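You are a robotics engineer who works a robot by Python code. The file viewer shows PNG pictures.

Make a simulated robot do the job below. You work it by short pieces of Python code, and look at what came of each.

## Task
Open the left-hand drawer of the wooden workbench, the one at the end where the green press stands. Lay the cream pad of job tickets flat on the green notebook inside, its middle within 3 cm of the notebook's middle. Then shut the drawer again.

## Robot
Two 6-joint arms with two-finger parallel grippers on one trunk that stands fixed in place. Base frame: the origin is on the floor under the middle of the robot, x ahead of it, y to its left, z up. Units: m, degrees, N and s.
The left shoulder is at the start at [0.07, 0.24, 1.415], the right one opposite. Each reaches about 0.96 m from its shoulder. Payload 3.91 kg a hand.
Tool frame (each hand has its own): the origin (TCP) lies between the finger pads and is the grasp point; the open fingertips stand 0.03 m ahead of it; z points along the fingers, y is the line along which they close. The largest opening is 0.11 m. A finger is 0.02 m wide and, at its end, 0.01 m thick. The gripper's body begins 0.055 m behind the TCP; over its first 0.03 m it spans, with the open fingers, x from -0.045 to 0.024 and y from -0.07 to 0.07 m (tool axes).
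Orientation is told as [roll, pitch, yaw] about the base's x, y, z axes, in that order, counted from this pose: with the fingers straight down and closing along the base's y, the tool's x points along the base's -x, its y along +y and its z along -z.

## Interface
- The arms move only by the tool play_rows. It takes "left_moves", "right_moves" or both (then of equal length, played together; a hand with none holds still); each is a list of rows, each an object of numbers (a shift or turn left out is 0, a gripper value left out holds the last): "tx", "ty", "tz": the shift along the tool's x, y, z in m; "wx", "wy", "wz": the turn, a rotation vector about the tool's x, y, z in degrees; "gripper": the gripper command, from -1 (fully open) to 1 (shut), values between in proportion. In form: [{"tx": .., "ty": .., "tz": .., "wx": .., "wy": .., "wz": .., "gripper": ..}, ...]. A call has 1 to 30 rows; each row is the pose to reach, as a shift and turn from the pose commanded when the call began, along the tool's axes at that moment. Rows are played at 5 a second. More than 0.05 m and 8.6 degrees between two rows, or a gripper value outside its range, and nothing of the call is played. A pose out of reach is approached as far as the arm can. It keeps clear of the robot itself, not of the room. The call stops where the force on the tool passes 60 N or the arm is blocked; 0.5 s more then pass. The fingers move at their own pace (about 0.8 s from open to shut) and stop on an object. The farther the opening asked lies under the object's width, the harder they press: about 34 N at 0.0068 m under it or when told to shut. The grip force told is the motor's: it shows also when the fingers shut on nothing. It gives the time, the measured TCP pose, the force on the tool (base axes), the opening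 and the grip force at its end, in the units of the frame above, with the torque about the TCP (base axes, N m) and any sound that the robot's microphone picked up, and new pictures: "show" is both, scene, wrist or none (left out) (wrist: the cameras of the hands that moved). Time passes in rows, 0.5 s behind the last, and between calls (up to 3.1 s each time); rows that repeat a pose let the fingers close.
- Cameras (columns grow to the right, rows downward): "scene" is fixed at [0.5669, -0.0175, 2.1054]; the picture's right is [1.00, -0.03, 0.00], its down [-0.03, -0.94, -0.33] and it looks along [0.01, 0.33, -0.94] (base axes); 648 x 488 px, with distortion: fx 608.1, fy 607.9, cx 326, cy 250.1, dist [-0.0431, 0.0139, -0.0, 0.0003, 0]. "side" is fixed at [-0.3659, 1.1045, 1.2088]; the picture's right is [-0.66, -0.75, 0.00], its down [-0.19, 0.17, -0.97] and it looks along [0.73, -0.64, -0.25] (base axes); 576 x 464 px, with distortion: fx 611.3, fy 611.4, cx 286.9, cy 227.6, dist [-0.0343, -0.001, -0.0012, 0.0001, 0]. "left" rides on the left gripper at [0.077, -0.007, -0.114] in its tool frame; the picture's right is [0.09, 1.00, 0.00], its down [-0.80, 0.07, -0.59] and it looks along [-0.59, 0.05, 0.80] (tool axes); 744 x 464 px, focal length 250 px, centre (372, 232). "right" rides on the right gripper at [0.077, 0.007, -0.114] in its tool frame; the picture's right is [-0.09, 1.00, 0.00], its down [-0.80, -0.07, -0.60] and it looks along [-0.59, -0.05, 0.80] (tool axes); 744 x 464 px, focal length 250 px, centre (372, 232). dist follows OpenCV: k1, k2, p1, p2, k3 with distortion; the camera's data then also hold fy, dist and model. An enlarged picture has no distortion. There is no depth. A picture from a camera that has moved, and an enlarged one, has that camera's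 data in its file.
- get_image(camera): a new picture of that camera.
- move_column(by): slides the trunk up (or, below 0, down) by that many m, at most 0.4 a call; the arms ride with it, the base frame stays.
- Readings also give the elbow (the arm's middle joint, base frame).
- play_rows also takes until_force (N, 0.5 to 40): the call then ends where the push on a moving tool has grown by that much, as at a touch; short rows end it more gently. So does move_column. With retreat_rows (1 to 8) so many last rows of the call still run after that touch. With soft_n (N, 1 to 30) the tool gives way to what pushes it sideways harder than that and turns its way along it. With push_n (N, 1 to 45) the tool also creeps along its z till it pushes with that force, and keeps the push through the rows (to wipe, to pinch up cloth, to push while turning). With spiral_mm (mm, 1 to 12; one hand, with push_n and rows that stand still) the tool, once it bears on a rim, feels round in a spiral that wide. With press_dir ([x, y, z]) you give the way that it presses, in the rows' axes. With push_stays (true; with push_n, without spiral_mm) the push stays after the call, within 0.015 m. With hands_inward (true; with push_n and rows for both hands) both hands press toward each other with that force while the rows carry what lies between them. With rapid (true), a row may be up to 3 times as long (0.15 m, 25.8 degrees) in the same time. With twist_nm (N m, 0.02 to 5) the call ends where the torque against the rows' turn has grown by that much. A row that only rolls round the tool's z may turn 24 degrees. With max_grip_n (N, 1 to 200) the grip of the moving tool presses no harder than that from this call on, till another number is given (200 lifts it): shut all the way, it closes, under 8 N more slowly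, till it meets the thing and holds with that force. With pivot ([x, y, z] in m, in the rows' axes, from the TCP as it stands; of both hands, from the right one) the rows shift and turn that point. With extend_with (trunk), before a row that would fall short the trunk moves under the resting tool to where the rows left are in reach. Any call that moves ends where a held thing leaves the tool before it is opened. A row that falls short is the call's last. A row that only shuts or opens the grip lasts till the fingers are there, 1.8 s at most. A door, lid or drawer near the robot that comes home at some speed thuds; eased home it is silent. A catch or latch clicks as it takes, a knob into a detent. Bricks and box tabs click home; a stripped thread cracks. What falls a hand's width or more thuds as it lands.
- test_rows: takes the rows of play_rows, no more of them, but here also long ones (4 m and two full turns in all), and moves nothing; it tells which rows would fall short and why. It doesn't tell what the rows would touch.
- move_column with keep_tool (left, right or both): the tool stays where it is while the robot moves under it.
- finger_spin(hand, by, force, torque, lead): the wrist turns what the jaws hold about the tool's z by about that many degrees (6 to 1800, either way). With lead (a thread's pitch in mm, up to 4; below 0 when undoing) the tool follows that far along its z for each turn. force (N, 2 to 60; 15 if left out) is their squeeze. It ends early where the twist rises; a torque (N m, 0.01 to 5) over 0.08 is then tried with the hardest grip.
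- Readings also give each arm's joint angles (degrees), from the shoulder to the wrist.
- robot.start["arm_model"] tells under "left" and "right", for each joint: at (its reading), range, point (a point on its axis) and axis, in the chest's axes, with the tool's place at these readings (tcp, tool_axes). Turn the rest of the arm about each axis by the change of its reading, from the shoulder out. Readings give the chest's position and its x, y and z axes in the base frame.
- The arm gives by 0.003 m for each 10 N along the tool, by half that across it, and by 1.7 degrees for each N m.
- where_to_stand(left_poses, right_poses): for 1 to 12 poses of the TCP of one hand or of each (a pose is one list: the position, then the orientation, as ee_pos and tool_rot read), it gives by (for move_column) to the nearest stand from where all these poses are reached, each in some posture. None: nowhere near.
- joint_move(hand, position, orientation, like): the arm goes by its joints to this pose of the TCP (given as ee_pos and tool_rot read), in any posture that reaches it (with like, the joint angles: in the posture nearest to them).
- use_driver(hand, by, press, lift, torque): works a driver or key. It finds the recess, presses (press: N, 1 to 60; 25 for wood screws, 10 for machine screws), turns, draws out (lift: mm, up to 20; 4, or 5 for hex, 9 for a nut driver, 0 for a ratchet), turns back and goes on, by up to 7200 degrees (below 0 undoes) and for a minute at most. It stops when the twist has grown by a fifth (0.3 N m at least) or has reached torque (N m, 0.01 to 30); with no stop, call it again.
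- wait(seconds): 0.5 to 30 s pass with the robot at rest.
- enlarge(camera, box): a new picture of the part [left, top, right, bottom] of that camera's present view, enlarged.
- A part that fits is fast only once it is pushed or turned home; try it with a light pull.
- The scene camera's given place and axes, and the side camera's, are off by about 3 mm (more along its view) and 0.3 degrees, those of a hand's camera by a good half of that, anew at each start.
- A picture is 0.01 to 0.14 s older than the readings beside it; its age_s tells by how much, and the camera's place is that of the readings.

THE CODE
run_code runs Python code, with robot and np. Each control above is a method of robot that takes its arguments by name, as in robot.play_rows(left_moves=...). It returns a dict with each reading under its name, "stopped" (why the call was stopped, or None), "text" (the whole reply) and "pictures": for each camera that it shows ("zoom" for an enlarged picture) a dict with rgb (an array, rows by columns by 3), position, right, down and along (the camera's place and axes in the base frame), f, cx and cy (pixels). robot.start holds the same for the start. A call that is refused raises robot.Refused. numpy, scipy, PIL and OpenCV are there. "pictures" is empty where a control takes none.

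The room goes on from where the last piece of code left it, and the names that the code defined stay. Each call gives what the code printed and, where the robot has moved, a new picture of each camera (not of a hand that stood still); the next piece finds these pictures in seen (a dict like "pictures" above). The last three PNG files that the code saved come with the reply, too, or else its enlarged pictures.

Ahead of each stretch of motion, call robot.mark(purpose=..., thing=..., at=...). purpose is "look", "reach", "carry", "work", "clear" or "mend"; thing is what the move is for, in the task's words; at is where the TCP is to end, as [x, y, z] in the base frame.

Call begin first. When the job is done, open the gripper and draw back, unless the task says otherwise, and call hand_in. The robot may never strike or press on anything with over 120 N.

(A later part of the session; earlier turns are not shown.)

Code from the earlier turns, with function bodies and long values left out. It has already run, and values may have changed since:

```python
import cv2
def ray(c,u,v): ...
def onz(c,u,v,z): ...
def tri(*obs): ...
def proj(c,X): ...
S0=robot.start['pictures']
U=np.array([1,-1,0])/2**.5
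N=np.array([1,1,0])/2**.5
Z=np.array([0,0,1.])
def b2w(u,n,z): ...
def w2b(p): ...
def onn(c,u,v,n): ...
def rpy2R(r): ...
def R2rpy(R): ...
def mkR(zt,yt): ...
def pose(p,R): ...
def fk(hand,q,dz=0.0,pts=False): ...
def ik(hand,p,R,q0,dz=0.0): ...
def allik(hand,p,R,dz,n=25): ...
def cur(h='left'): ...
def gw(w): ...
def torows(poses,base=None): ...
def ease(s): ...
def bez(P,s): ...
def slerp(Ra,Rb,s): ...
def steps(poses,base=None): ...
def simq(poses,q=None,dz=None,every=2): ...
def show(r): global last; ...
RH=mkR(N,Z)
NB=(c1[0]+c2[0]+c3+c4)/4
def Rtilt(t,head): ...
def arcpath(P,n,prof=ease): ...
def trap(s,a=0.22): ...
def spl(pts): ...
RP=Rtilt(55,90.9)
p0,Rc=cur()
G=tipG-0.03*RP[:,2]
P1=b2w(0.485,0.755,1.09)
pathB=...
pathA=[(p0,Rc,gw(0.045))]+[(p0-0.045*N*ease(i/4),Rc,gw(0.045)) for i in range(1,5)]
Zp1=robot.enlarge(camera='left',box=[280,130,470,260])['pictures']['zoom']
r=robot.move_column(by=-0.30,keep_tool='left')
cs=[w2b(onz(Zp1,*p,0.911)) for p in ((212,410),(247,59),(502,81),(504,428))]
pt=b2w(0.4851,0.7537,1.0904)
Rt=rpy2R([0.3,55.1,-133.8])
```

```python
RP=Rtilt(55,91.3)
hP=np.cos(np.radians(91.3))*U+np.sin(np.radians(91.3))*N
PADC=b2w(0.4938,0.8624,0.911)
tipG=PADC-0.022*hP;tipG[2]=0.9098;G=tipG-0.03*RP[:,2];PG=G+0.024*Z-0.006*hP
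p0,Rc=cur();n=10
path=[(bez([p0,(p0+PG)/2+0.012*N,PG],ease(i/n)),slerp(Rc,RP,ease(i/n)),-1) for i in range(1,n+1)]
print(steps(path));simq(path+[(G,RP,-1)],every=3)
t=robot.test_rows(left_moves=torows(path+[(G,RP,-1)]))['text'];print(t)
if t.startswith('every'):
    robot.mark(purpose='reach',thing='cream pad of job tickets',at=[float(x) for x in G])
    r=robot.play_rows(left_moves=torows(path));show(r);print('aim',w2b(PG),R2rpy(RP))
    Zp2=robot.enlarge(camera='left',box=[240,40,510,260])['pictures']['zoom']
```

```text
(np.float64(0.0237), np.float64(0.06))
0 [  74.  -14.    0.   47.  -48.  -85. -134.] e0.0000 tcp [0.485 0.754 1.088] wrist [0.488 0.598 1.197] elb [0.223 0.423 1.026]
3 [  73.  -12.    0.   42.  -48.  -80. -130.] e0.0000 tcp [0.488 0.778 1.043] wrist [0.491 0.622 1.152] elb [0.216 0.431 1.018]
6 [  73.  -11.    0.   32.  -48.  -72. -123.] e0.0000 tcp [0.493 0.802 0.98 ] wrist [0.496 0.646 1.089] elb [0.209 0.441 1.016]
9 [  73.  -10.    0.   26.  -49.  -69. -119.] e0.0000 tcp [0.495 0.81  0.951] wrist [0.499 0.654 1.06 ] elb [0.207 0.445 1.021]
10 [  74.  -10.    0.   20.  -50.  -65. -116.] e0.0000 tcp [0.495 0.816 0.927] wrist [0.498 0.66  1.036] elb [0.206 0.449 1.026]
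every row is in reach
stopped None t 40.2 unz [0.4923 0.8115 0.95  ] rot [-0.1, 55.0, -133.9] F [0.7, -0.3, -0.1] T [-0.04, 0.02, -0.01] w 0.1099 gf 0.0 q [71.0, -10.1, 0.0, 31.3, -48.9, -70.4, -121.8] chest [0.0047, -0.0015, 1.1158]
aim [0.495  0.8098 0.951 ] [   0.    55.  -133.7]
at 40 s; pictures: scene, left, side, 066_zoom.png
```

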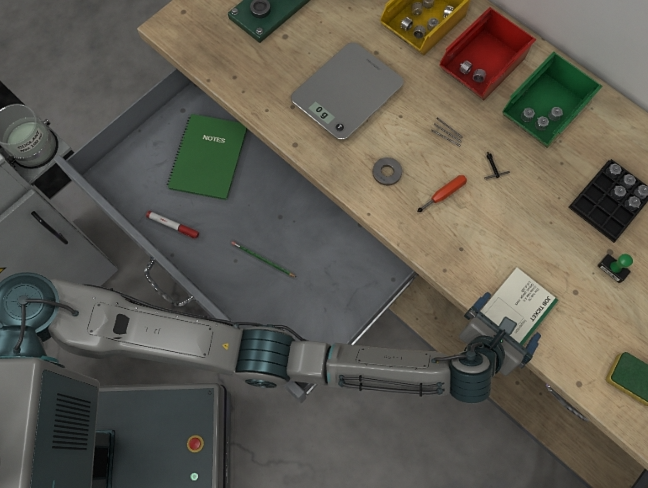

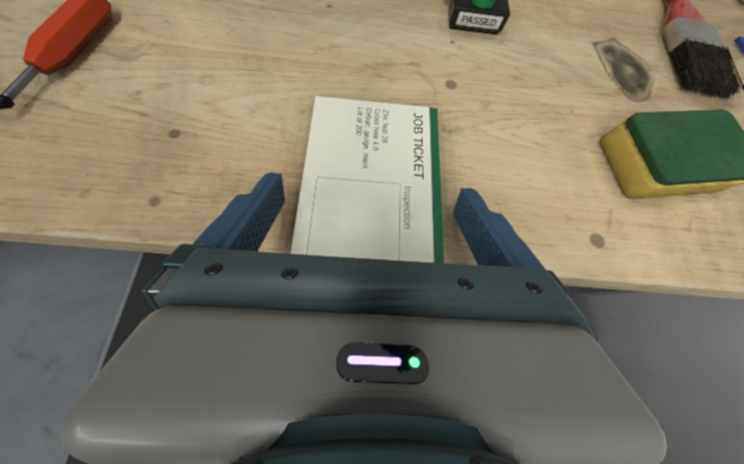

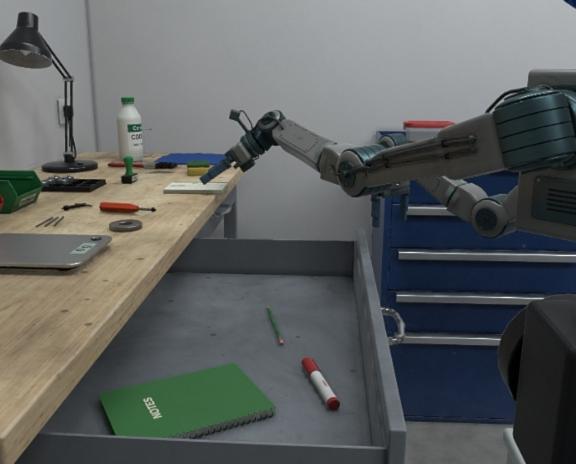

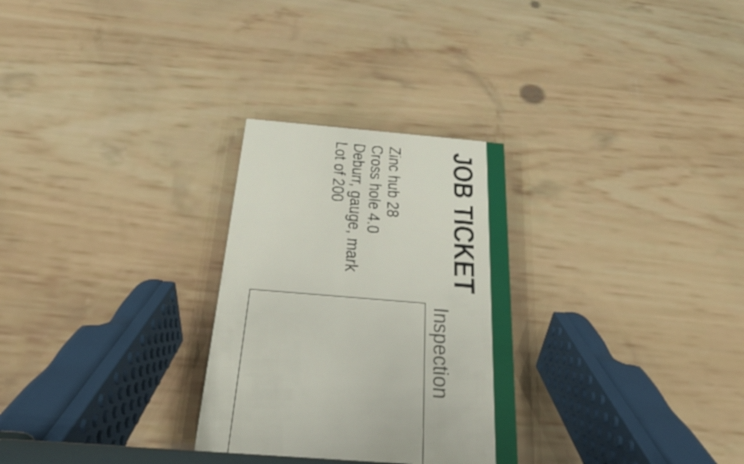

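```python
def toolpose_from_cam(c):
    Rw=np.column_stack([c['right'],c['down'],c['along']]);return c['position'],Rw
p0,Rc=cur()
# camera in the tool frame, from the start readings
ps,Rs=np.array(robot.start['left_ee_pos']),rpy2R(robot.start['left_tool_rot'])
cp=Rs.T@(S0['left']['position']-ps);cR=Rs.T@np.column_stack([S0['left'][k] for k in('right','down','along')])
def tool_from(c):
    R=np.column_stack([c[k] for k in('right','down','along')])@cR.T;return c['position']-R@cp,R
pn,Rn=tool_from(Zp2);print(cp,'tool now',w2b(pn),R2rpy(Rn),'read',w2b(p0))
print('tri far corners',w2b(tri((Zp1,247,59),(Zp2,246,119))[0]),w2b(tri((Zp1,502,81),(Zp2,503,144))[0]))
g=Zp2['rgb'].astype(float)
def edge(img,row,c0,c1):
    v=cv2.GaussianBlur(img,(0,0),1.0)[row-2:row+3,c0:c1].mean(0);d=np.linalg.norm(np.gradient(v,axis=0),axis=1);i=d.argmax()
    return c0+i+0.5*(d[i-1]-d[i+1])/(d[i-1]-2*d[i]+d[i+1])
for row in (160,220,280,340,400,440):
    l0=int(246-(row-119)*51/331);r0=int(503+(row-144)*14/320)
    l=edge(g,row,l0-6,l0+7);rr=edge(g,row,r0-6,r0+7)
    a=onz(Zp2,l,row,0.911);b=onz(Zp2,rr,row,0.911)
    print(row,round(l,1),round(rr,1),w2b(a),w2b(b),'tool y',Rn[:,1]@(a-pn),Rn[:,1]@(b-pn))
for px in ((176,283),(183,340),(555,314),(537,366)):
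    p,d=ray(Zp2,*px);p=Rn.T@(p-pn);d=Rn.T@d
    print(p+d*(0.03-p[2])/d[2])
```

```text
[ 0.0778 -0.0068 -0.1134] tool now [0.4941 0.8088 0.9514] [   0.0245   55.1335 -133.8279] read [0.4923 0.8115 0.95  ]
tri far corners [0.4386 0.9381 0.9076] [0.5455 0.9389 0.9093]
160 239.4 504.0 [0.4399 0.9137 0.911 ] [0.5458 0.9285 0.911 ] tool y -0.05210402508939453 0.054097338404498485
220 229.9 506.6 [0.4405 0.8855 0.911 ] [0.5464 0.899  0.911 ] tool y -0.052072150132710826 0.054112134443179145
280 220.5 509.2 [0.441  0.8596 0.911 ] [0.547  0.8719 0.911 ] tool y -0.05205406155087735 0.054153188856890216
340 210.9 512.0 [0.4415 0.8358 0.911 ] [0.5476 0.847  0.911 ] tool y -0.05204898091770616 0.05423594681661302
400 201.5 514.4 [0.442  0.8139 0.911 ] [0.548 0.824 0.911] tool y -0.052024679899551764 0.0541971664669624
440 195.3 516.3 [0.4423 0.8002 0.911 ] [0.5484 0.8097 0.911 ] tool y -0.05197329415764434 0.05428105391408173
[ 0.0106 -0.0559  0.03  ]
[-0.0082 -0.0561  0.03  ]
[0.0106 0.0562 0.03  ]
[-0.0079  0.056   0.03  ]
at 40 s; pictures: none, as the robot has not moved
```

```python
G2=G+0.001*RP[:,1]+0.0005*Z
n=6
path=[(PG+0.001*RP[:,1]*min(1,i/2)+(G2-0.001*RP[:,1]-PG)*(i/n),RP,None) for i in range(1,n+1)]
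r=robot.play_rows(left_moves=torows(path,(PG,RP)),until_force=4);show(r);print('aim',w2b(G2))
Zp3=robot.enlarge(camera='left',box=[240,40,510,260])['pictures']['zoom']
print(w2b(tool_from(Zp3)[0]))
Zp3s=robot.enlarge(camera='side',box=[150,140,250,220])['pictures']['zoom']
```

```text
stopped None t 41.8 unz [0.4947 0.8171 0.9269] rot [-0.1, 55.0, -133.9] F [-0.6, -0.6, 0.4] T [-0.01, 0.01, 0.02] w 0.1099 gf 0.1 q [71.8, -9.7, 0.0, 26.1, -49.8, -67.2, -118.5] chest [0.0048, -0.0014, 1.1158]
aim [0.4959 0.8159 0.9275]
[0.4948 0.8155 0.9273]
at 42 s; pictures: scene, left, side, 069_zoom.png, 070_zoom.png
```

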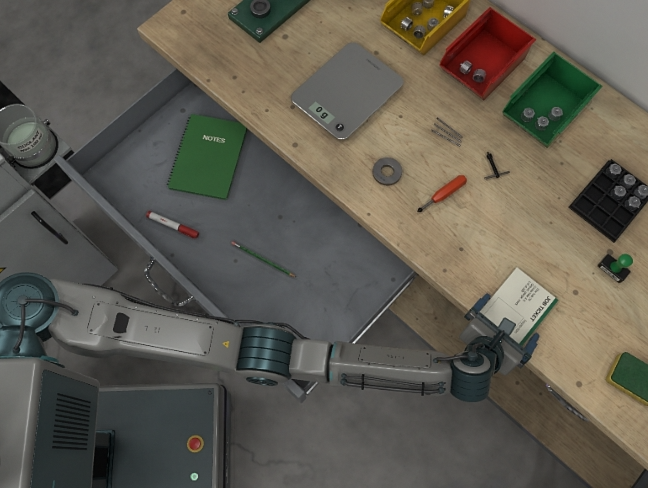

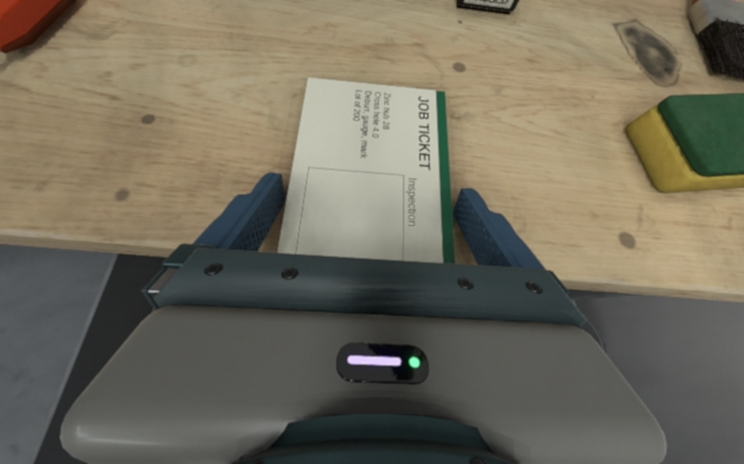

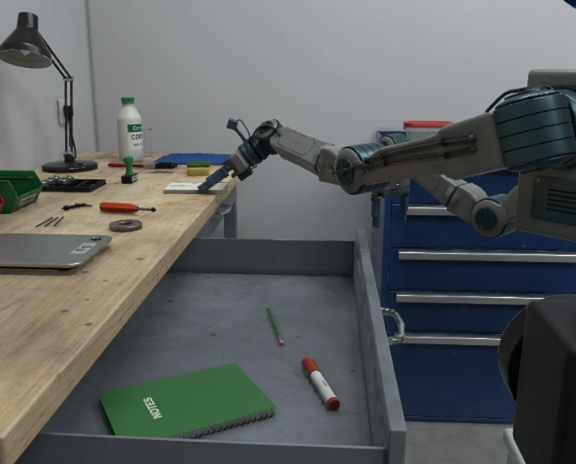

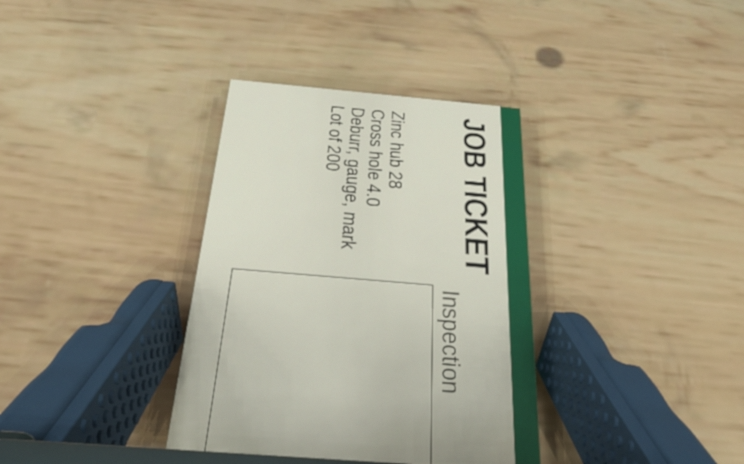

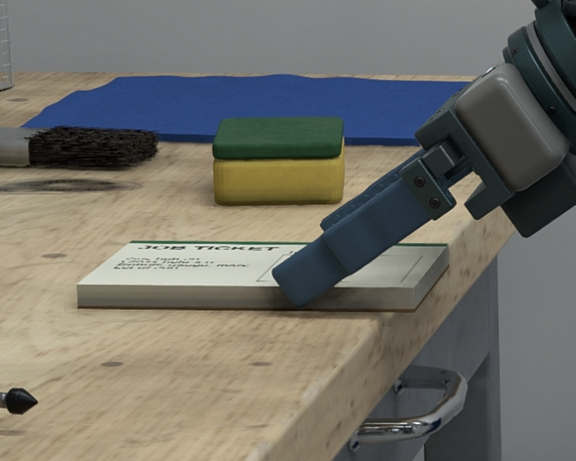

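```python
r=robot.play_rows(left_moves=[dict(gripper=1.0)]);show(r)
Zp4=robot.enlarge(camera='left',box=[240,40,510,260])['pictures']['zoom']
GR=tool_from(Zp4);print(w2b(GR[0]),R2rpy(GR[1]))
P2=b2w(0.47,0.745,1.06);n=12
pathL=[(bez([G2,G2+0.06*Z-0.005*N,P2],ease(i/n)),RP,None) for i in range(1,n+1)]
qe=simq(pathL,every=3);simq(pathL[-1:],qe,0)
print(robot.test_rows(left_moves=torows(pathL,(G2,RP)))['text'])
```

```text
stopped None t 43.8 unz [0.4945 0.8172 0.9274] rot [-0.2, 55.0, -134.0] F [-0.4, -0.2, -0.1] T [-0.04, -0.07, 0.03] w 0.1041 gf 33.7 q [71.8, -9.7, 0.0, 26.0, -49.8, -67.3, -118.4] chest [0.0049, -0.0014, 1.1158]
[0.4951 0.8157 0.9282] [  -0.3356   55.1409 -134.1296]
0 [  75.  -10.    0.   20.  -50.  -65. -116.] e0.0000 tcp [0.496 0.816 0.93 ] wrist [0.499 0.66  1.039] elb [0.207 0.449 1.029]
3 [  73.  -10.    0.   27.  -49.  -69. -120.] e0.0000 tcp [0.494 0.81  0.958] wrist [0.498 0.654 1.067] elb [0.208 0.445 1.021]
6 [  71.  -12.    0.   41.  -48.  -78. -128.] e0.0000 tcp [0.486 0.785 1.008] wrist [0.489 0.63  1.117] elb [0.21  0.432 1.002]
9 [  69.  -14.    0.   52.  -49.  -85. -134.] e0.0000 tcp [0.473 0.754 1.05 ] wrist [0.477 0.598 1.159] elb [0.216 0.416 0.99 ]
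11 [  68.  -14.    0.   55.  -49.  -86. -136.] e0.0000 tcp [0.47  0.745 1.06 ] wrist [0.474 0.589 1.169] elb [0.217 0.412 0.988]
0 [  52.  -13.    0.   37.  -58.  -63. -111.] e0.0000 tcp [0.47  0.745 1.06 ] wrist [0.474 0.589 1.169] elb [0.176 0.386 1.187]
every row is in reach
at 44 s; pictures: scene, left, side, 073_zoom.png
```

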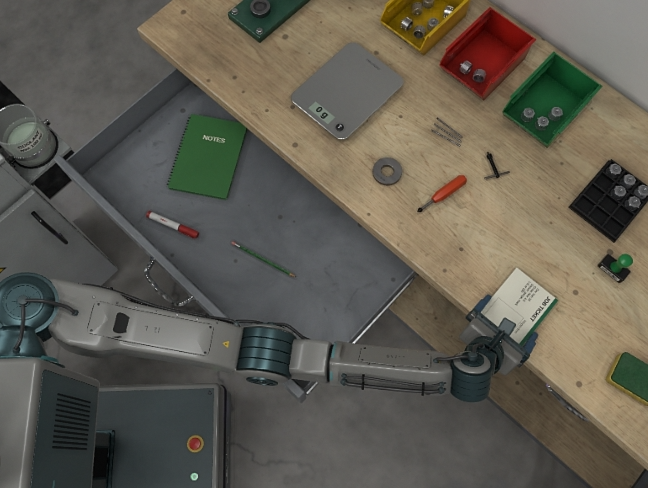

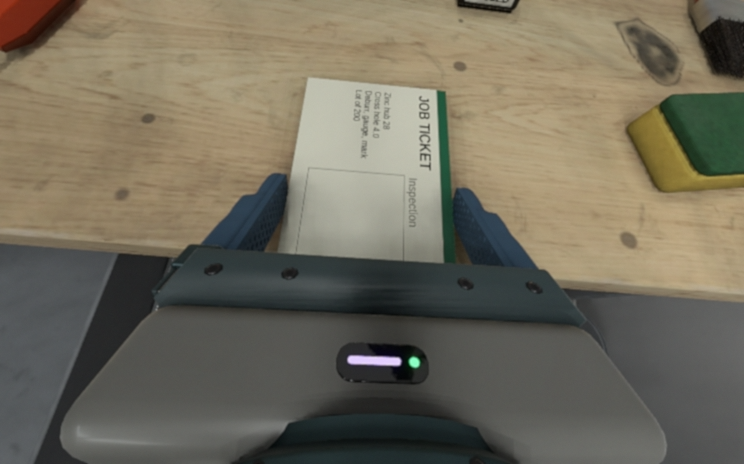

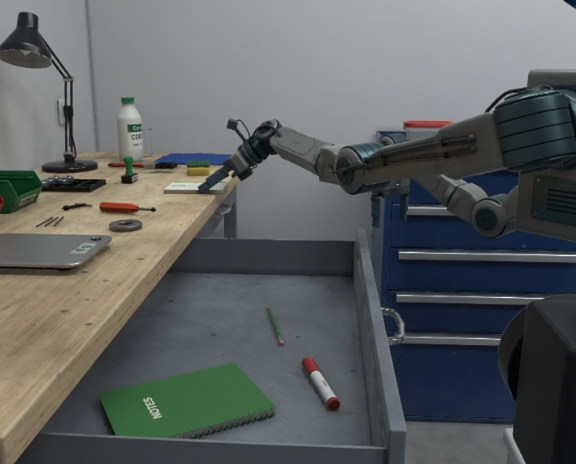

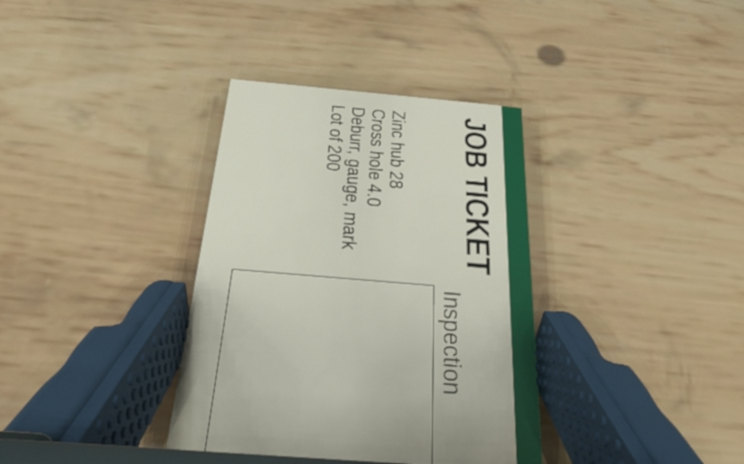

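```python
GP=cur()
padT=GP[1].T@(b2w(0.4938,0.8624,0.900)-GP[0]);print('pad bottom centre in tool',padT)
RN=Rtilt(55,121.6)
PL=np.array([NB[0],NB[1],0.7604])-RN@padT;print('place',w2b(PL))
robot.mark(purpose='carry',thing='cream pad of job tickets',at=[float(x) for x in PL])
r=robot.play_rows(left_moves=torows(pathL,(G2,RP)));show(r)
Zp5=robot.enlarge(camera='left',box=[240,40,510,260])['pictures']['zoom']
Zp5s=robot.enlarge(camera='side',box=[150,80,290,200])['pictures']['zoom']
```

```text
pad bottom centre in tool [0.0035 0.0003 0.0527]
place [-0.2712  0.6766  0.7878]
stopped None t 47.5 unz [0.4688 0.7457 1.0594] rot [-0.4, 54.8, -134.1] F [0.2, -1.1, -0.6] T [-0.05, 0.03, -0.01] w 0.1041 gf 33.8 q [67.5, -14.5, 0.0, 56.9, -49.4, -87.2, -137.2] chest [0.0049, -0.0015, 1.1158]
at 48 s; pictures: scene, left, side, 077_zoom.png, 078_zoom.png
```

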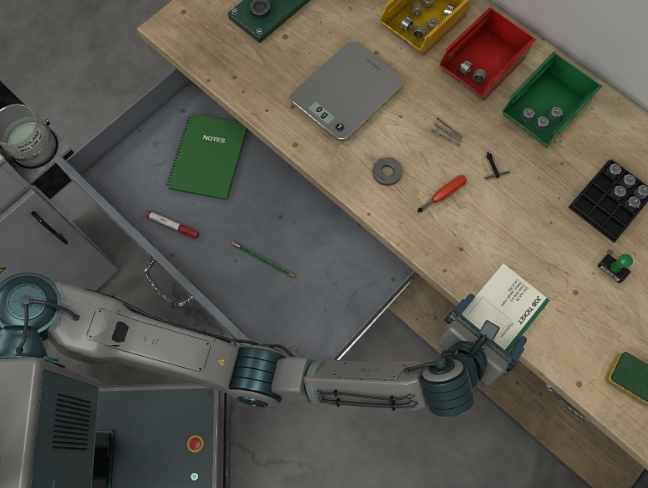

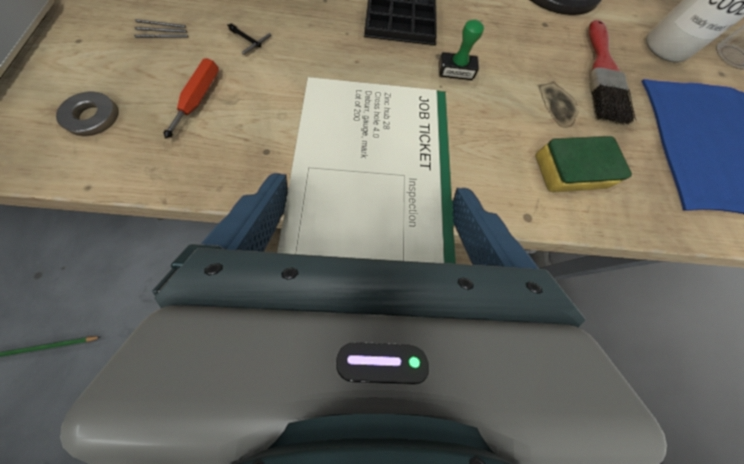

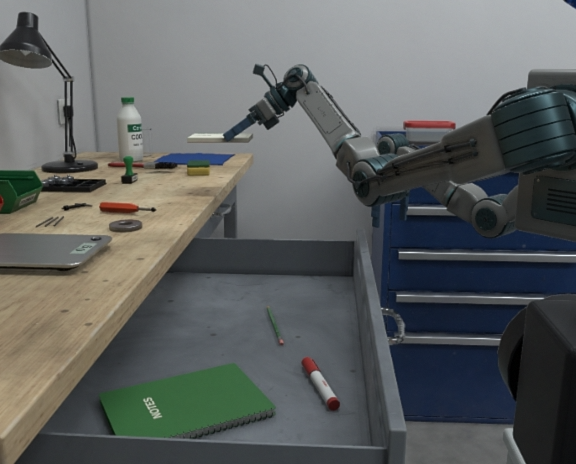

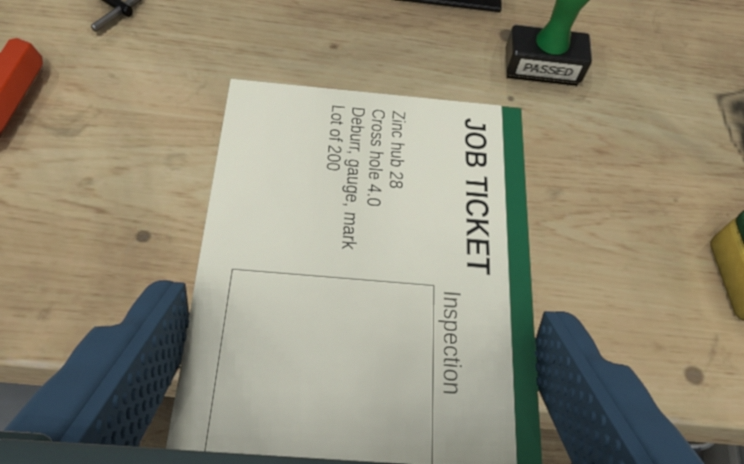

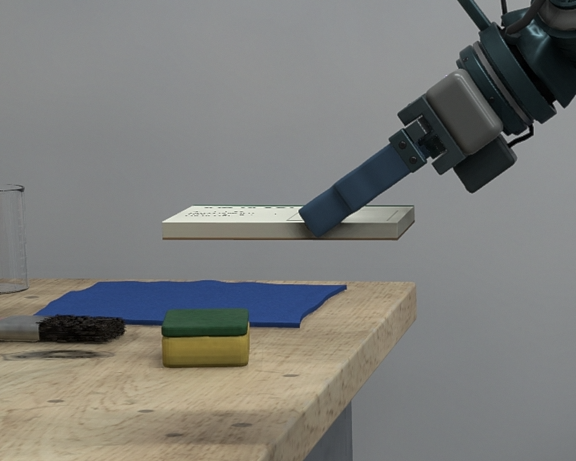

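```python
r=robot.move_column(by=0.30,keep_tool='left');show(r)
hN=np.cos(np.radians(121.6))*U+np.sin(np.radians(121.6))*N
p0,Rc=cur();PP=PL+0.018*Z-0.003*hN
way=spl([p0,b2w(0.12,0.675,1.03),b2w(-0.17,0.632,0.955),b2w(-0.25,0.645,0.865),PP])
n=30
pts,L=arcpath(way,n,lambda s:trap(s,0.35));print(L)
pathC=[(p,slerp(Rc,RN,ease(np.clip((i+1-4)/19,0,1))),None) for i,p in enumerate(pts)]
print(steps(pathC));simq(pathC,every=3)
Rg=GP[1]
corn=[Rg.T@(b2w(0.4938,0.8624,0.900)+a*0.074*hP+b*0.0525*np.cross(hP,Z)-GP[0]) for a in(1,-1) for b in(1,-1)]
for p,R,g in pathC[12::2]:
    c=np.array([w2b(p+R@k) for k in corn]);print('pad max n %.3f z %.3f'%(c[:,1].max(),c[:,2].min()))
print(robot.test_rows(left_moves=torows(pathC))['text'])
```

```text
stopped None t 52.5 unz [0.4689 0.7464 1.0595] rot [-0.3, 55.0, -134.1] F [0.0, -0.1, -0.5] T [-0.06, 0.05, -0.03] w 0.1041 gf 33.8 q [50.7, -13.0, 0.0, 41.0, -57.1, -64.3, -113.2] chest [0.0077, -0.0007, 1.4137]
0.8546157147722858
(np.float64(0.0438), np.float64(2.51))
0 [  52.  -13.    0.   38.  -57.  -63. -112.] e0.0000 tcp [0.469 0.746 1.059] wrist [0.472 0.591 1.168] elb [0.175 0.387 1.185]
3 [  48.  -12.    0.   46.  -56.  -65. -116.] e0.0000 tcp [0.45  0.742 1.058] wrist [0.453 0.587 1.167] elb [0.161 0.376 1.161]
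6 [  37.  -11.    0.   65.  -53.  -69. -124.] e0.0000 tcp [0.381 0.728 1.054] wrist [0.39  0.572 1.163] elb [0.116 0.345 1.104]
9 [  23.   -7.    0.   87.  -50.  -75. -129.] e0.0000 tcp [0.266 0.704 1.045] wrist [0.288 0.55  1.154] elb [0.041 0.309 1.048]
12 [  10.    1.    0.  103.  -45.  -82. -127.] e0.0000 tcp [0.137 0.678 1.032] wrist [0.178 0.528 1.141] elb [-0.062  0.29   1.015]
15 [  -3.   15.    0.  114.  -36.  -89. -115.] e0.0000 tcp [0.009 0.655 1.013] wrist [0.069 0.511 1.122] elb [-0.197  0.292  1.018]
18 [-20.  33.   0. 117. -24. -90. -94.] e0.0000 tcp [-0.116  0.636  0.981] wrist [-0.042  0.5    1.09 ] elb [-0.348  0.308  1.084]
21 [-32.  42.   0. 108. -20. -79. -75.] e0.0000 tcp [-0.22   0.634  0.911] wrist [-0.139  0.501  1.02 ] elb [-0.418  0.311  1.147]
24 [-29.  38.   0.  92. -24. -66. -73.] e0.0000 tcp [-0.261  0.657  0.837] wrist [-0.179  0.524  0.946] elb [-0.399  0.301  1.124]
27 [-25.  36.   0.  85. -26. -61. -73.] e0.0000 tcp [-0.269  0.673  0.808] wrist [-0.187  0.54   0.917] elb [-0.381  0.303  1.108]
29 [-25.  36.   0.  84. -26. -60. -73.] e0.0000 tcp [-0.27   0.674  0.806] wrist [-0.188  0.542  0.915] elb [-0.379  0.304  1.107]
pad max n 0.807 z 1.005
pad max n 0.793 z 0.993
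pad max n 0.778 z 0.977
pad max n 0.766 z 0.953
pad max n 0.761 z 0.912
pad max n 0.769 z 0.855
pad max n 0.786 z 0.809
pad max n 0.799 z 0.785
pad max n 0.803 z 0.779
every row is in reach
at 52 s; pictures: scene, right, side
```

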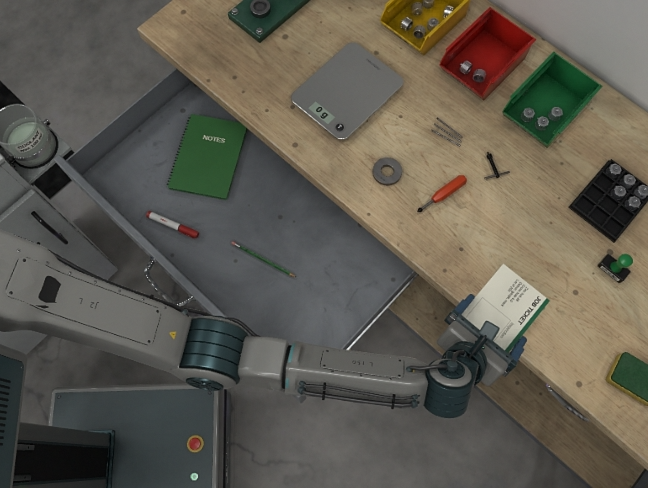

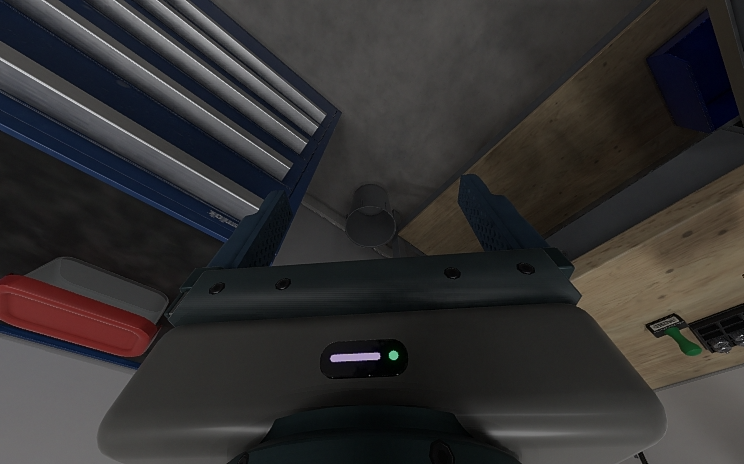

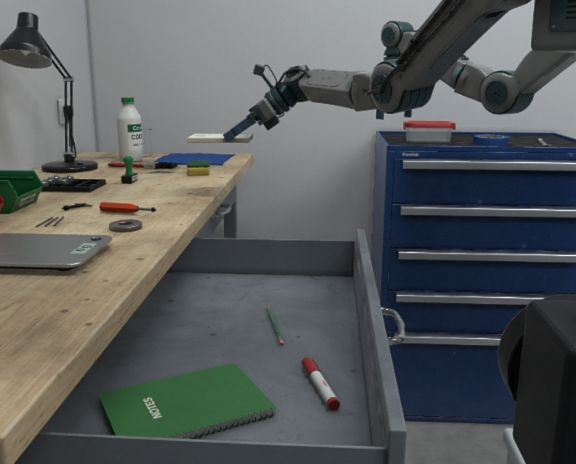

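```python
way=spl([p0,b2w(0.14,0.668,1.005),b2w(-0.12,0.638,0.92),b2w(-0.235,0.655,0.845),PP])
pts,L=arcpath(way,n,lambda s:trap(s,0.35));print(L)
pathC=[(p,slerp(Rc,RN,ease(np.clip((i+1-4)/19,0,1))),None) for i,p in enumerate(pts)]
print(steps(pathC));simq(pathC,every=3)
ok=True
for p,R,g in pathC:
    c=np.array([w2b(p+R@k) for k in corn]);nn,zz_=c[:,1].max(),c[:,2].min()
    if nn>0.78 and 0.835<zz_<0.95: ok=False;print('close',nn,zz_)
t=robot.test_rows(left_moves=torows(pathC))['text'];print(t,ok)
if ok and t.startswith('every'):
    r=robot.play_rows(left_moves=torows(pathC));show(r);print('aim',w2b(PP))
    Zq=robot.enlarge(camera='side',box=[80,310,290,464])['pictures']['zoom']
    Zq2=robot.enlarge(camera='scene',box=[140,100,280,210])['pictures']['zoom']
```

```text
0.8136900404922359
(np.float64(0.0417), np.float64(2.51))
0 [  52.  -13.    0.   38.  -57.  -63. -112.] e0.0000 tcp [0.469 0.746 1.059] wrist [0.472 0.591 1.168] elb [0.175 0.387 1.185]
3 [  48.  -13.    0.   45.  -56.  -65. -115.] e0.0000 tcp [0.451 0.742 1.057] wrist [0.455 0.586 1.166] elb [0.162 0.376 1.162]
6 [  37.  -11.    0.   64.  -54.  -68. -123.] e0.0000 tcp [0.387 0.725 1.048] wrist [0.395 0.57  1.157] elb [0.119 0.343 1.106]
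9 [  23.   -8.    0.   84.  -52.  -73. -127.] e0.0000 tcp [0.279 0.698 1.032] wrist [0.301 0.544 1.141] elb [0.048 0.303 1.05 ]
12 [  11.   -2.    0.   99.  -48.  -79. -124.] e0.0000 tcp [0.158 0.672 1.009] wrist [0.199 0.521 1.118] elb [-0.044  0.276  1.015]
15 [  -2.    9.    0.  108.  -42.  -84. -114.] e0.0000 tcp [0.039 0.651 0.979] wrist [0.098 0.507 1.088] elb [-0.16   0.268  1.009]
18 [-15.  23.   0. 110. -32. -85. -98.] e0.0000 tcp [-0.079  0.639  0.938] wrist [-0.005  0.502  1.047] elb [-0.286  0.276  1.043]
21 [-25.  34.   0. 103. -25. -77. -82.] e0.0000 tcp [-0.185  0.643  0.883] wrist [-0.104  0.51   0.992] elb [-0.37   0.291  1.097]
24 [-27.  37.   0.  91. -25. -66. -74.] e0.0000 tcp [-0.249  0.661  0.831] wrist [-0.167  0.529  0.94 ] elb [-0.386  0.299  1.112]
27 [-25.  36.   0.  85. -26. -61. -73.] e0.0000 tcp [-0.268  0.673  0.808] wrist [-0.187  0.541  0.917] elb [-0.38   0.303  1.107]
29 [-25.  36.   0.  84. -26. -60. -73.] e0.0000 tcp [-0.27   0.674  0.806] wrist [-0.188  0.542  0.915] elb [-0.379  0.304  1.107]
every row is in reach True
stopped None t 59.3 unz [-0.2699  0.6732  0.8039] rot [0.2, 55.2, -103.3] F [0.8, 0.5, -1.7] T [-0.03, -0.01, 0.0] w 0.1041 gf 33.9 q [-25.9, 36.4, 0.0, 85.0, -26.4, -60.7, -72.0] chest [0.0039, 0.0016, 1.4136]
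aim [-0.2696  0.674   0.8058]
at 59 s; pictures: scene, left, side, 085_zoom.png, 086_zoom.png
```

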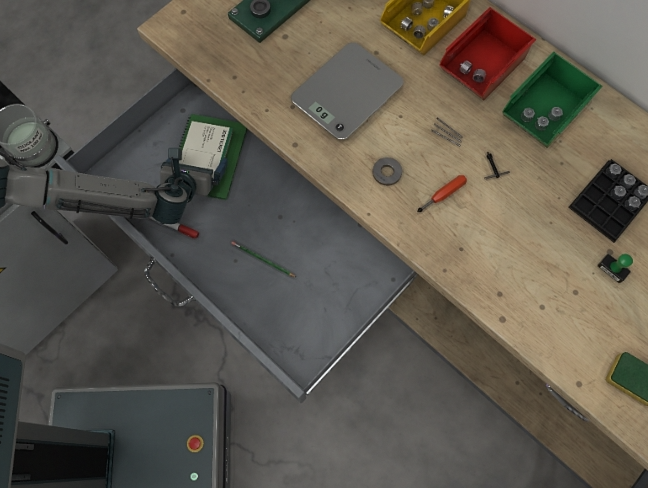

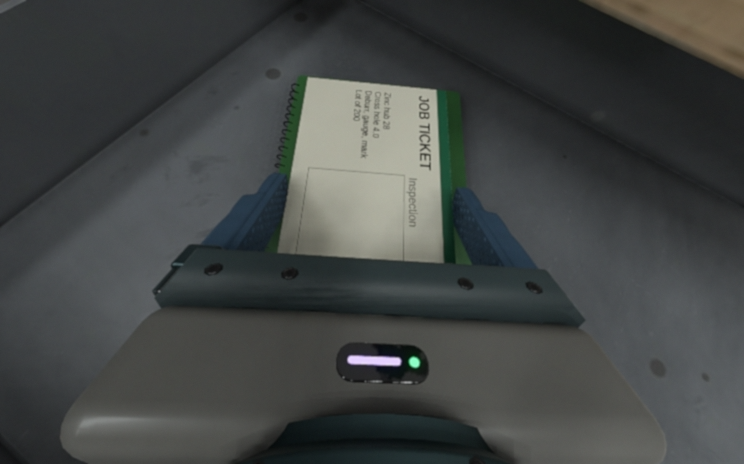

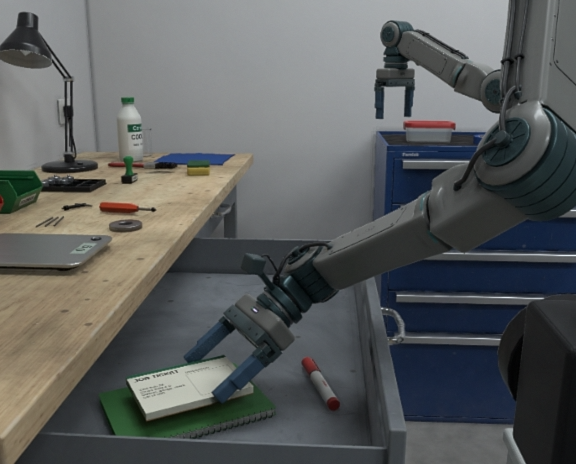

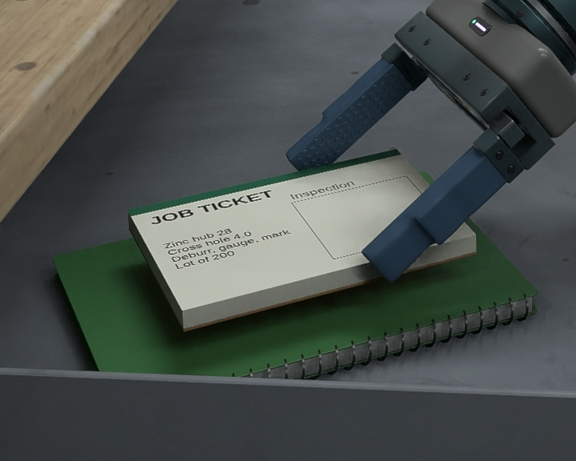

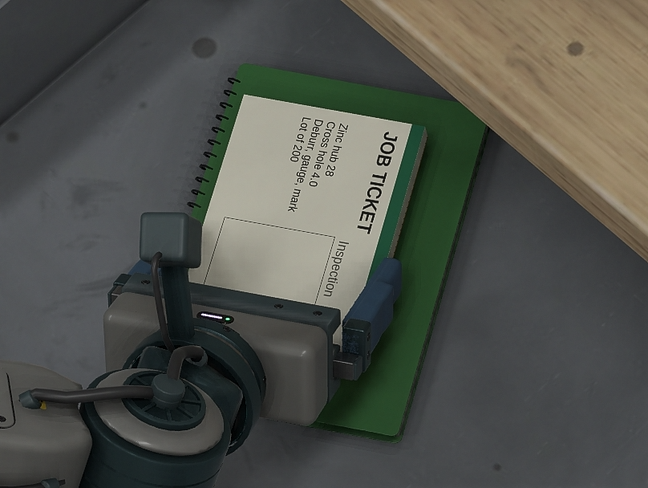

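```python
fl=tri((Zq,182,312),(Zq2,243,95));fr=tri((Zq,128,211),(Zq2,421,125));print(w2b(fl[0]),fl[1],w2b(fr[0]),fr[1])
zt=(fl[0][2]+fr[0][2])/2
nl=onz(Zq,476,234,zt);nr=onz(Zq,396,148,zt);print(w2b(nl),w2b(nr))
pc=(fl[0]+fr[0]+nl+nr)/4;print('pad',w2b(pc),'notebook',w2b(NB),'diff',w2b(pc-NB))
```

```text
[-0.379   0.7446  0.7902] [0.0002, 0.0002] [-0.291   0.7991  0.7915] [0.0005, 0.0005]
[-0.3009  0.6187  0.7909] [-0.2107  0.6742  0.7909]
pad [-0.2954  0.7092  0.7909] notebook [-0.2946  0.7152  0.7604] diff [-0.0008 -0.006   0.0304]
at 59 s; pictures: none, as the robot has not moved
```

```python
n=8
path=[(PP+(0.0055*N+0.0008*U)*min(1,i/4)-0.024*Z*(i/n),RN,None) for i in range(1,n+1)]
r=robot.play_rows(left_moves=torows(path,(PP,RN)),until_force=3);show(r)
Zq=robot.enlarge(camera='side',box=[80,310,290,464])['pictures']['zoom']
```

```text
stopped stopped in row 8 (left hand): the force on the tool changed by as much as was asked; the commanded pose now lies on the row's line, as far along as the tool got t 61.4 unz [-0.2666  0.6789  0.787 ] rot [-0.2, 55.1, -103.5] F [-0.6, 0.7, -0.3] T [-0.04, 0.06, -0.01] w 0.1041 gf 33.8 q [-23.4, 34.5, 0.0, 80.9, -28.4, -58.4, -72.2] chest [0.0043, 0.0017, 1.4136]
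at 61 s; pictures: scene, left, side, 089_zoom.png
```

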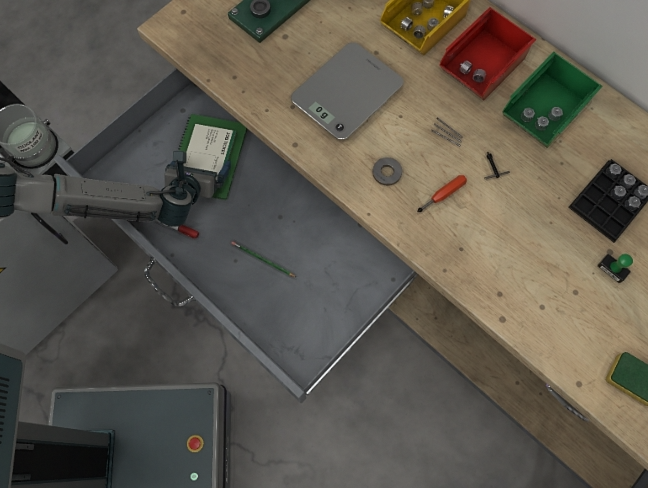

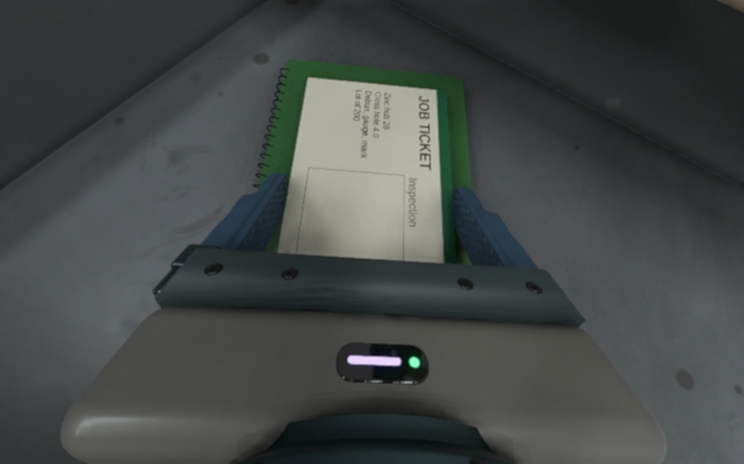

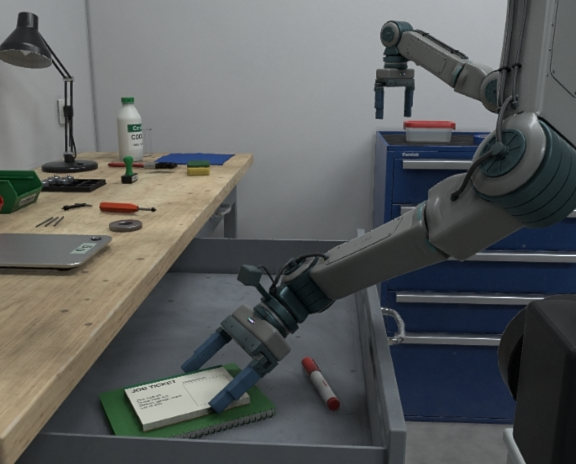

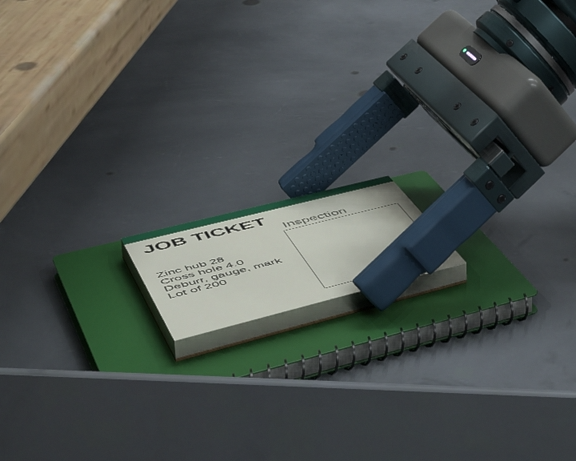

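```python
p0,Rc=cur()
up=p0+0.035*Z-0.008*hN
pathR=[(p0,Rc,-1.0)]+[(p0+(up-p0)*ease(i/4),Rc,-1.0) for i in range(1,5)]
RS=Rtilt(78,90)
uS=-0.222
PS=b2w(uS,0.412,0.797)-0.03*RS[:,2];print(w2b(PS))
way=spl([up,b2w(-0.245,0.615,0.895),b2w(-0.228,0.49,0.94),b2w(uS,0.39,0.915),b2w(uS,0.365,0.85),PS])
n=22
pts,L=arcpath(way,n,lambda s:trap(s,0.3));print(L)
pathS=[(p,slerp(Rc,RS,ease(np.clip((i+1-2)/13,0,1))),gw(0.11*(1-np.clip((i-2)/7,0,1)))) for i,p in enumerate(pts)]
print(steps(pathR+pathS));qe=simq(pathS,every=2)
# clearance of the finger's underside and tip, and of the body's low corner, from the drawer front's top
for p,R,g in pathS:
    k=[w2b(p+R@np.array([x,y,z])) for x,z in ((-0.01,0.03),(-0.01,0),(-0.01,-0.03),(-0.045,-0.055),(-0.06,-0.09),(-0.06,-0.13)) for y in(-0.03,0.03)]
    d=min(np.hypot(max(0,0.437-q[1],q[1]-0.457),max(0,q[2]-0.857)) for q in k);print('%.3f'%d,end=' ')
print()
home=PS+0.445*N
pathH=[(PS+(home-PS)*i/6,RS,None) for i in range(1,7)]
simq(pathH,qe,every=1)
print(robot.test_rows(left_moves=torows([pathR[-1]]+pathS+pathH))['text'])
```

```text
[-0.222   0.3827  0.8032]
0.45901550737673463
(np.float64(0.0298), np.float64(4.69))
0 [-26.  37.   0.  88. -25. -63. -74.] e0.0000 tcp [-0.262  0.672  0.822] wrist [-0.18   0.539  0.931] elb [-0.386  0.305  1.113]
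2 [-28.  38.   0.  91. -25. -65. -73.] e0.0000 tcp [-0.26   0.665  0.834] wrist [-0.179  0.532  0.941] elb [-0.394  0.304  1.12 ]
4 [-33.  40.   0.  99. -27. -67. -71.] e0.0000 tcp [-0.252  0.644  0.866] wrist [-0.178  0.501  0.967] elb [-0.417  0.294  1.141]
6 [-42.  40.   0. 109. -36. -69. -69.] e0.0000 tcp [-0.243  0.603  0.904] wrist [-0.183  0.445  0.992] elb [-0.445  0.271  1.168]
8 [-50.  36.   0. 115. -51. -67. -66.] e0.0000 tcp [-0.234  0.549  0.928] wrist [-0.194  0.378  1.   ] elb [-0.461  0.222  1.185]
10 [-56.  29.   0. 117. -68. -61. -62.] e0.0000 tcp [-0.228  0.491  0.94 ] wrist [-0.207  0.31   0.995] elb [-0.463  0.154  1.196]
12 [-60.  19.   0. 116. -87. -55. -55.] e0.0000 tcp [-0.224  0.432  0.936] wrist [-0.218  0.247  0.98 ] elb [-0.447  0.082  1.205]
14 [ -61.   10.    0.  109. -103.  -52.  -46.] e0.0000 tcp [-0.222  0.382  0.906] wrist [-0.222  0.196  0.946] elb [-0.415  0.028  1.2  ]
16 [ -56.    7.    0.   99. -111.  -53.  -38.] e0.0000 tcp [-0.222  0.365  0.852] wrist [-0.222  0.179  0.892] elb [-0.386  0.021  1.171]
18 [ -51.    7.    0.   91. -113.  -53.  -34.] e0.0000 tcp [-0.222  0.376  0.815] wrist [-0.222  0.19   0.855] elb [-0.372  0.038  1.145]
20 [ -50.    7.    0.   89. -113.  -53.  -33.] e0.0000 tcp [-0.222  0.382  0.804] wrist [-0.222  0.197  0.843] elb [-0.368  0.045  1.136]
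21 [ -50.    7.    0.   88. -113.  -53.  -33.] e0.0000 tcp [-0.222  0.383  0.803] wrist [-0.222  0.197  0.843] elb [-0.368  0.045  1.136]
0.079 0.077 0.072 0.063 0.054 0.049 0.049 0.044 0.049 0.054 0.057 0.066 0.062 0.053 0.043 0.042 0.045 0.040 0.034 0.029 0.027 0.027 
0 [ -45.   14.    0.   88. -104.  -51.  -38.] e0.0000 tcp [-0.222  0.457  0.803] wrist [-0.222  0.271  0.843] elb [-0.38   0.101  1.119]
1 [-39.  21.   0.  85. -96. -49. -41.] e0.0000 tcp [-0.222  0.531  0.803] wrist [-0.222  0.345  0.843] elb [-0.384  0.158  1.105]
2 [-33.  26.   0.  81. -90. -45. -42.] e0.0000 tcp [-0.222  0.605  0.803] wrist [-0.222  0.419  0.843] elb [-0.378  0.214  1.095]
3 [-26.  30.   0.  73. -87. -41. -41.] e0.0000 tcp [-0.222  0.679  0.803] wrist [-0.222  0.493  0.843] elb [-0.362  0.267  1.086]
4 [-17.  33.   0.  63. -89. -36. -38.] e0.0000 tcp [-0.222  0.753  0.803] wrist [-0.222  0.568  0.843] elb [-0.334  0.318  1.078]
5 [  -5.   34.    0.   49. -100.  -30.  -28.] e0.0000 tcp [-0.222  0.828  0.803] wrist [-0.222  0.642  0.843] elb [-0.29   0.374  1.074]
every row is in reach
at 61 s; pictures: scene, side
```

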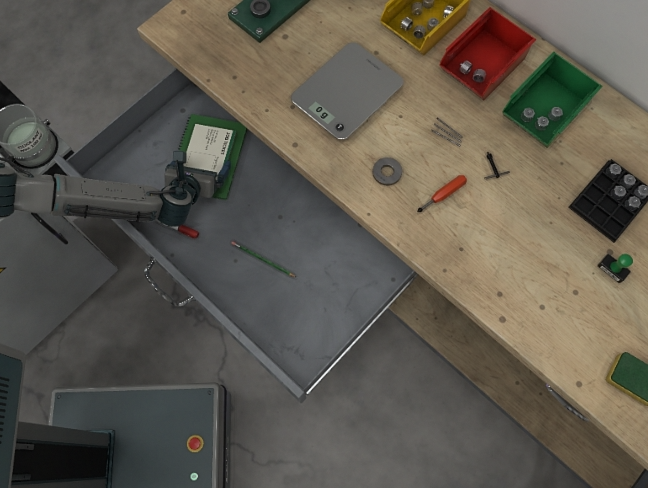

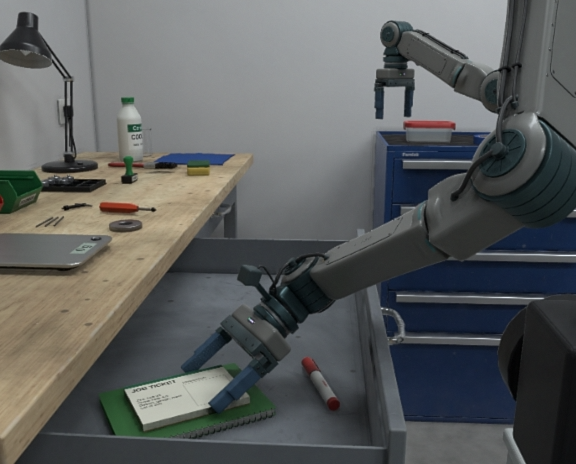

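```python
def handpts(w):
    P=[]
    for s in(1,-1):
        for x in(-0.01,0.01):
            for z,t in((0.03,0.01),(0.0,0.018),(-0.03,0.02),(-0.055,0.022)): P.append((x,s*(w/2+t),z))
        for x in(-0.045,0.024):
            for z in(-0.055,-0.085): P.append((x,s*0.075,z));P.append((x,0,z))
        for x in(-0.03,0.03):
            for z in(-0.075,-0.12): P.append((x,s*0.105,z))
        for z in(-0.08,-0.13): P.append((-0.065,s*0.03,z));P.append((0.1,s*0.025,z))
        for x in(-0.05,0.05): P.append((x,s*0.05,-0.19))
    return np.array(P)
def dbox(q,lo,hi): return np.linalg.norm(np.maximum(0,np.maximum(np.array(lo)-q,q-np.array(hi))))
def clear(p,R,w):
    k=[w2b(p+R@x) for x in handpts(w)]
    return (min(dbox(q,(-0.5,0.437,0.74),(0.295,0.457,0.857)) for q in k),min(dbox(q,(-0.6,0.797,0.868),(1.2,1.45,0.9)) for q in k),min(dbox(q,(-0.18,0.391,0.793),(-0.035,0.437,0.805)) for q in k),min(q[2]-0.772 if q[1]>0.457 else 9 for q in k))
HO=b2w(-0.107,0.3945,0.7985);RHo=RH
HP=HO-0.047*N
way=spl([up,b2w(-0.21,0.62,0.90),b2w(-0.135,0.50,0.965),b2w(-0.108,0.378,0.935),b2w(-0.107,0.345,0.855),HP])
n=24
pts,L=arcpath(way,n,lambda s:trap(s,0.3));print(L)
ws=[0.11-0.065*np.clip((i-3)/8,0,1) for i in range(n)]
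pathS=[(p,slerp(Rc,RHo,trap(np.clip((i+1-2)/19,0,1),0.25)),gw(ws[i])) for i,p in enumerate(pts)]
pathI=[(HP+(HO-HP)*ease(i/4),RHo,gw(0.045)) for i in range(1,5)]+[(HO,RHo,1.0)]
print(steps(pathR+pathS+pathI));qe=simq(pathS,every=2)
for (p,R,g),w in zip(pathS,ws): print(np.round(clear(p,R,w),3))
print(robot.test_rows(left_moves=torows([pathR[-1]]+pathS+pathI))['text'])
```

```text
0.5438598046503805
(np.float64(0.0324), np.float64(6.33))
0 [-26.  37.   0.  88. -25. -63. -74.] e0.0000 tcp [-0.262  0.672  0.822] wrist [-0.18   0.539  0.931] elb [-0.386  0.305  1.113]
2 [-27.  38.   0.  90. -24. -65. -74.] e0.0000 tcp [-0.256  0.667  0.832] wrist [-0.175  0.534  0.941] elb [-0.39   0.304  1.116]
4 [-31.  39.   0.  98. -24. -68. -69.] e0.0000 tcp [-0.238  0.65   0.861] wrist [-0.164  0.513  0.969] elb [-0.406  0.299  1.13 ]
6 [-36.  40.   0. 109. -28. -70. -58.] e0.0000 tcp [-0.209  0.619  0.901] wrist [-0.151  0.47   1.005] elb [-0.426  0.284  1.147]
8 [-40.  35.   0. 118. -37. -70. -48.] e0.0000 tcp [-0.176  0.576  0.936] wrist [-0.135  0.415  1.03 ] elb [-0.431  0.244  1.146]
10 [-44.  25.   0. 124. -50. -65. -41.] e0.0000 tcp [-0.145  0.524  0.96 ] wrist [-0.12   0.353  1.039] elb [-0.415  0.168  1.133]
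12 [-49.  10.   0. 125. -69. -53. -28.] e0.0000 tcp [-0.123  0.464  0.967] wrist [-0.11   0.284  1.028] elb [-0.377  0.065  1.132]
14 [-53.  -3.   0. 120. -98. -44.   1.] e0.0000 tcp [-0.111  0.402  0.952] wrist [-0.106  0.217  0.993] elb [-0.33  -0.018  1.151]
16 [ -52.   -8.    0.  107. -123.  -49.   34.] e0.0000 tcp [-0.107  0.358  0.907] wrist [-0.106  0.169  0.925] elb [-0.298 -0.04   1.149]
18 [ -46.   -8.    0.   92. -132.  -59.   53.] e0.0000 tcp [-0.107  0.345  0.849] wrist [-0.107  0.155  0.852] elb [-0.28  -0.017  1.118]
20 [ -42.   -6.    0.   82. -133.  -63.   58.] e0.0000 tcp [-0.107  0.346  0.811] wrist [-0.107  0.156  0.811] elb [-0.269  0.005  1.096]
22 [ -40.   -6.    0.   80. -133.  -64.   59.] e0.0000 tcp [-0.107  0.347  0.799] wrist [-0.107  0.157  0.799] elb [-0.265  0.013  1.089]
23 [ -40.   -6.    0.   79. -133.  -64.   59.] e0.0000 tcp [-0.107  0.347  0.798] wrist [-0.107  0.157  0.799] elb [-0.264  0.013  1.089]
[0.046 0.085 0.103 0.025]
[0.047 0.085 0.105 0.028]
[0.05  0.083 0.107 0.034]
[0.056 0.083 0.105 0.045]
[0.054 0.089 0.105 0.058]
[0.053 0.104 0.108 0.074]
[0.05  0.125 0.113 0.09 ]
[0.043 0.151 0.107 0.106]
[0.043 0.18  0.101 0.121]
[0.044 0.211 0.099 0.129]
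[0.048 0.242 0.098 0.145]
[0.055 0.275 0.094 0.153]
[0.07  0.306 0.093 0.154]
[0.065 0.337 0.095 0.206]
[0.056 0.366 0.096 9.   ]
[0.053 0.391 0.09  9.   ]
[0.054 0.408 0.065 9.   ]
[0.061 0.417 0.04  9.   ]
[0.063 0.422 0.02  9.   ]
[0.062 0.422 0.016 9.   ]
[0.061 0.422 0.021 9.   ]
[0.06  0.421 0.027 9.   ]
[0.06  0.421 0.03  9.   ]
[0.06  0.421 0.029 9.   ]
every row is in reach
at 61 s; pictures: scene, side
```

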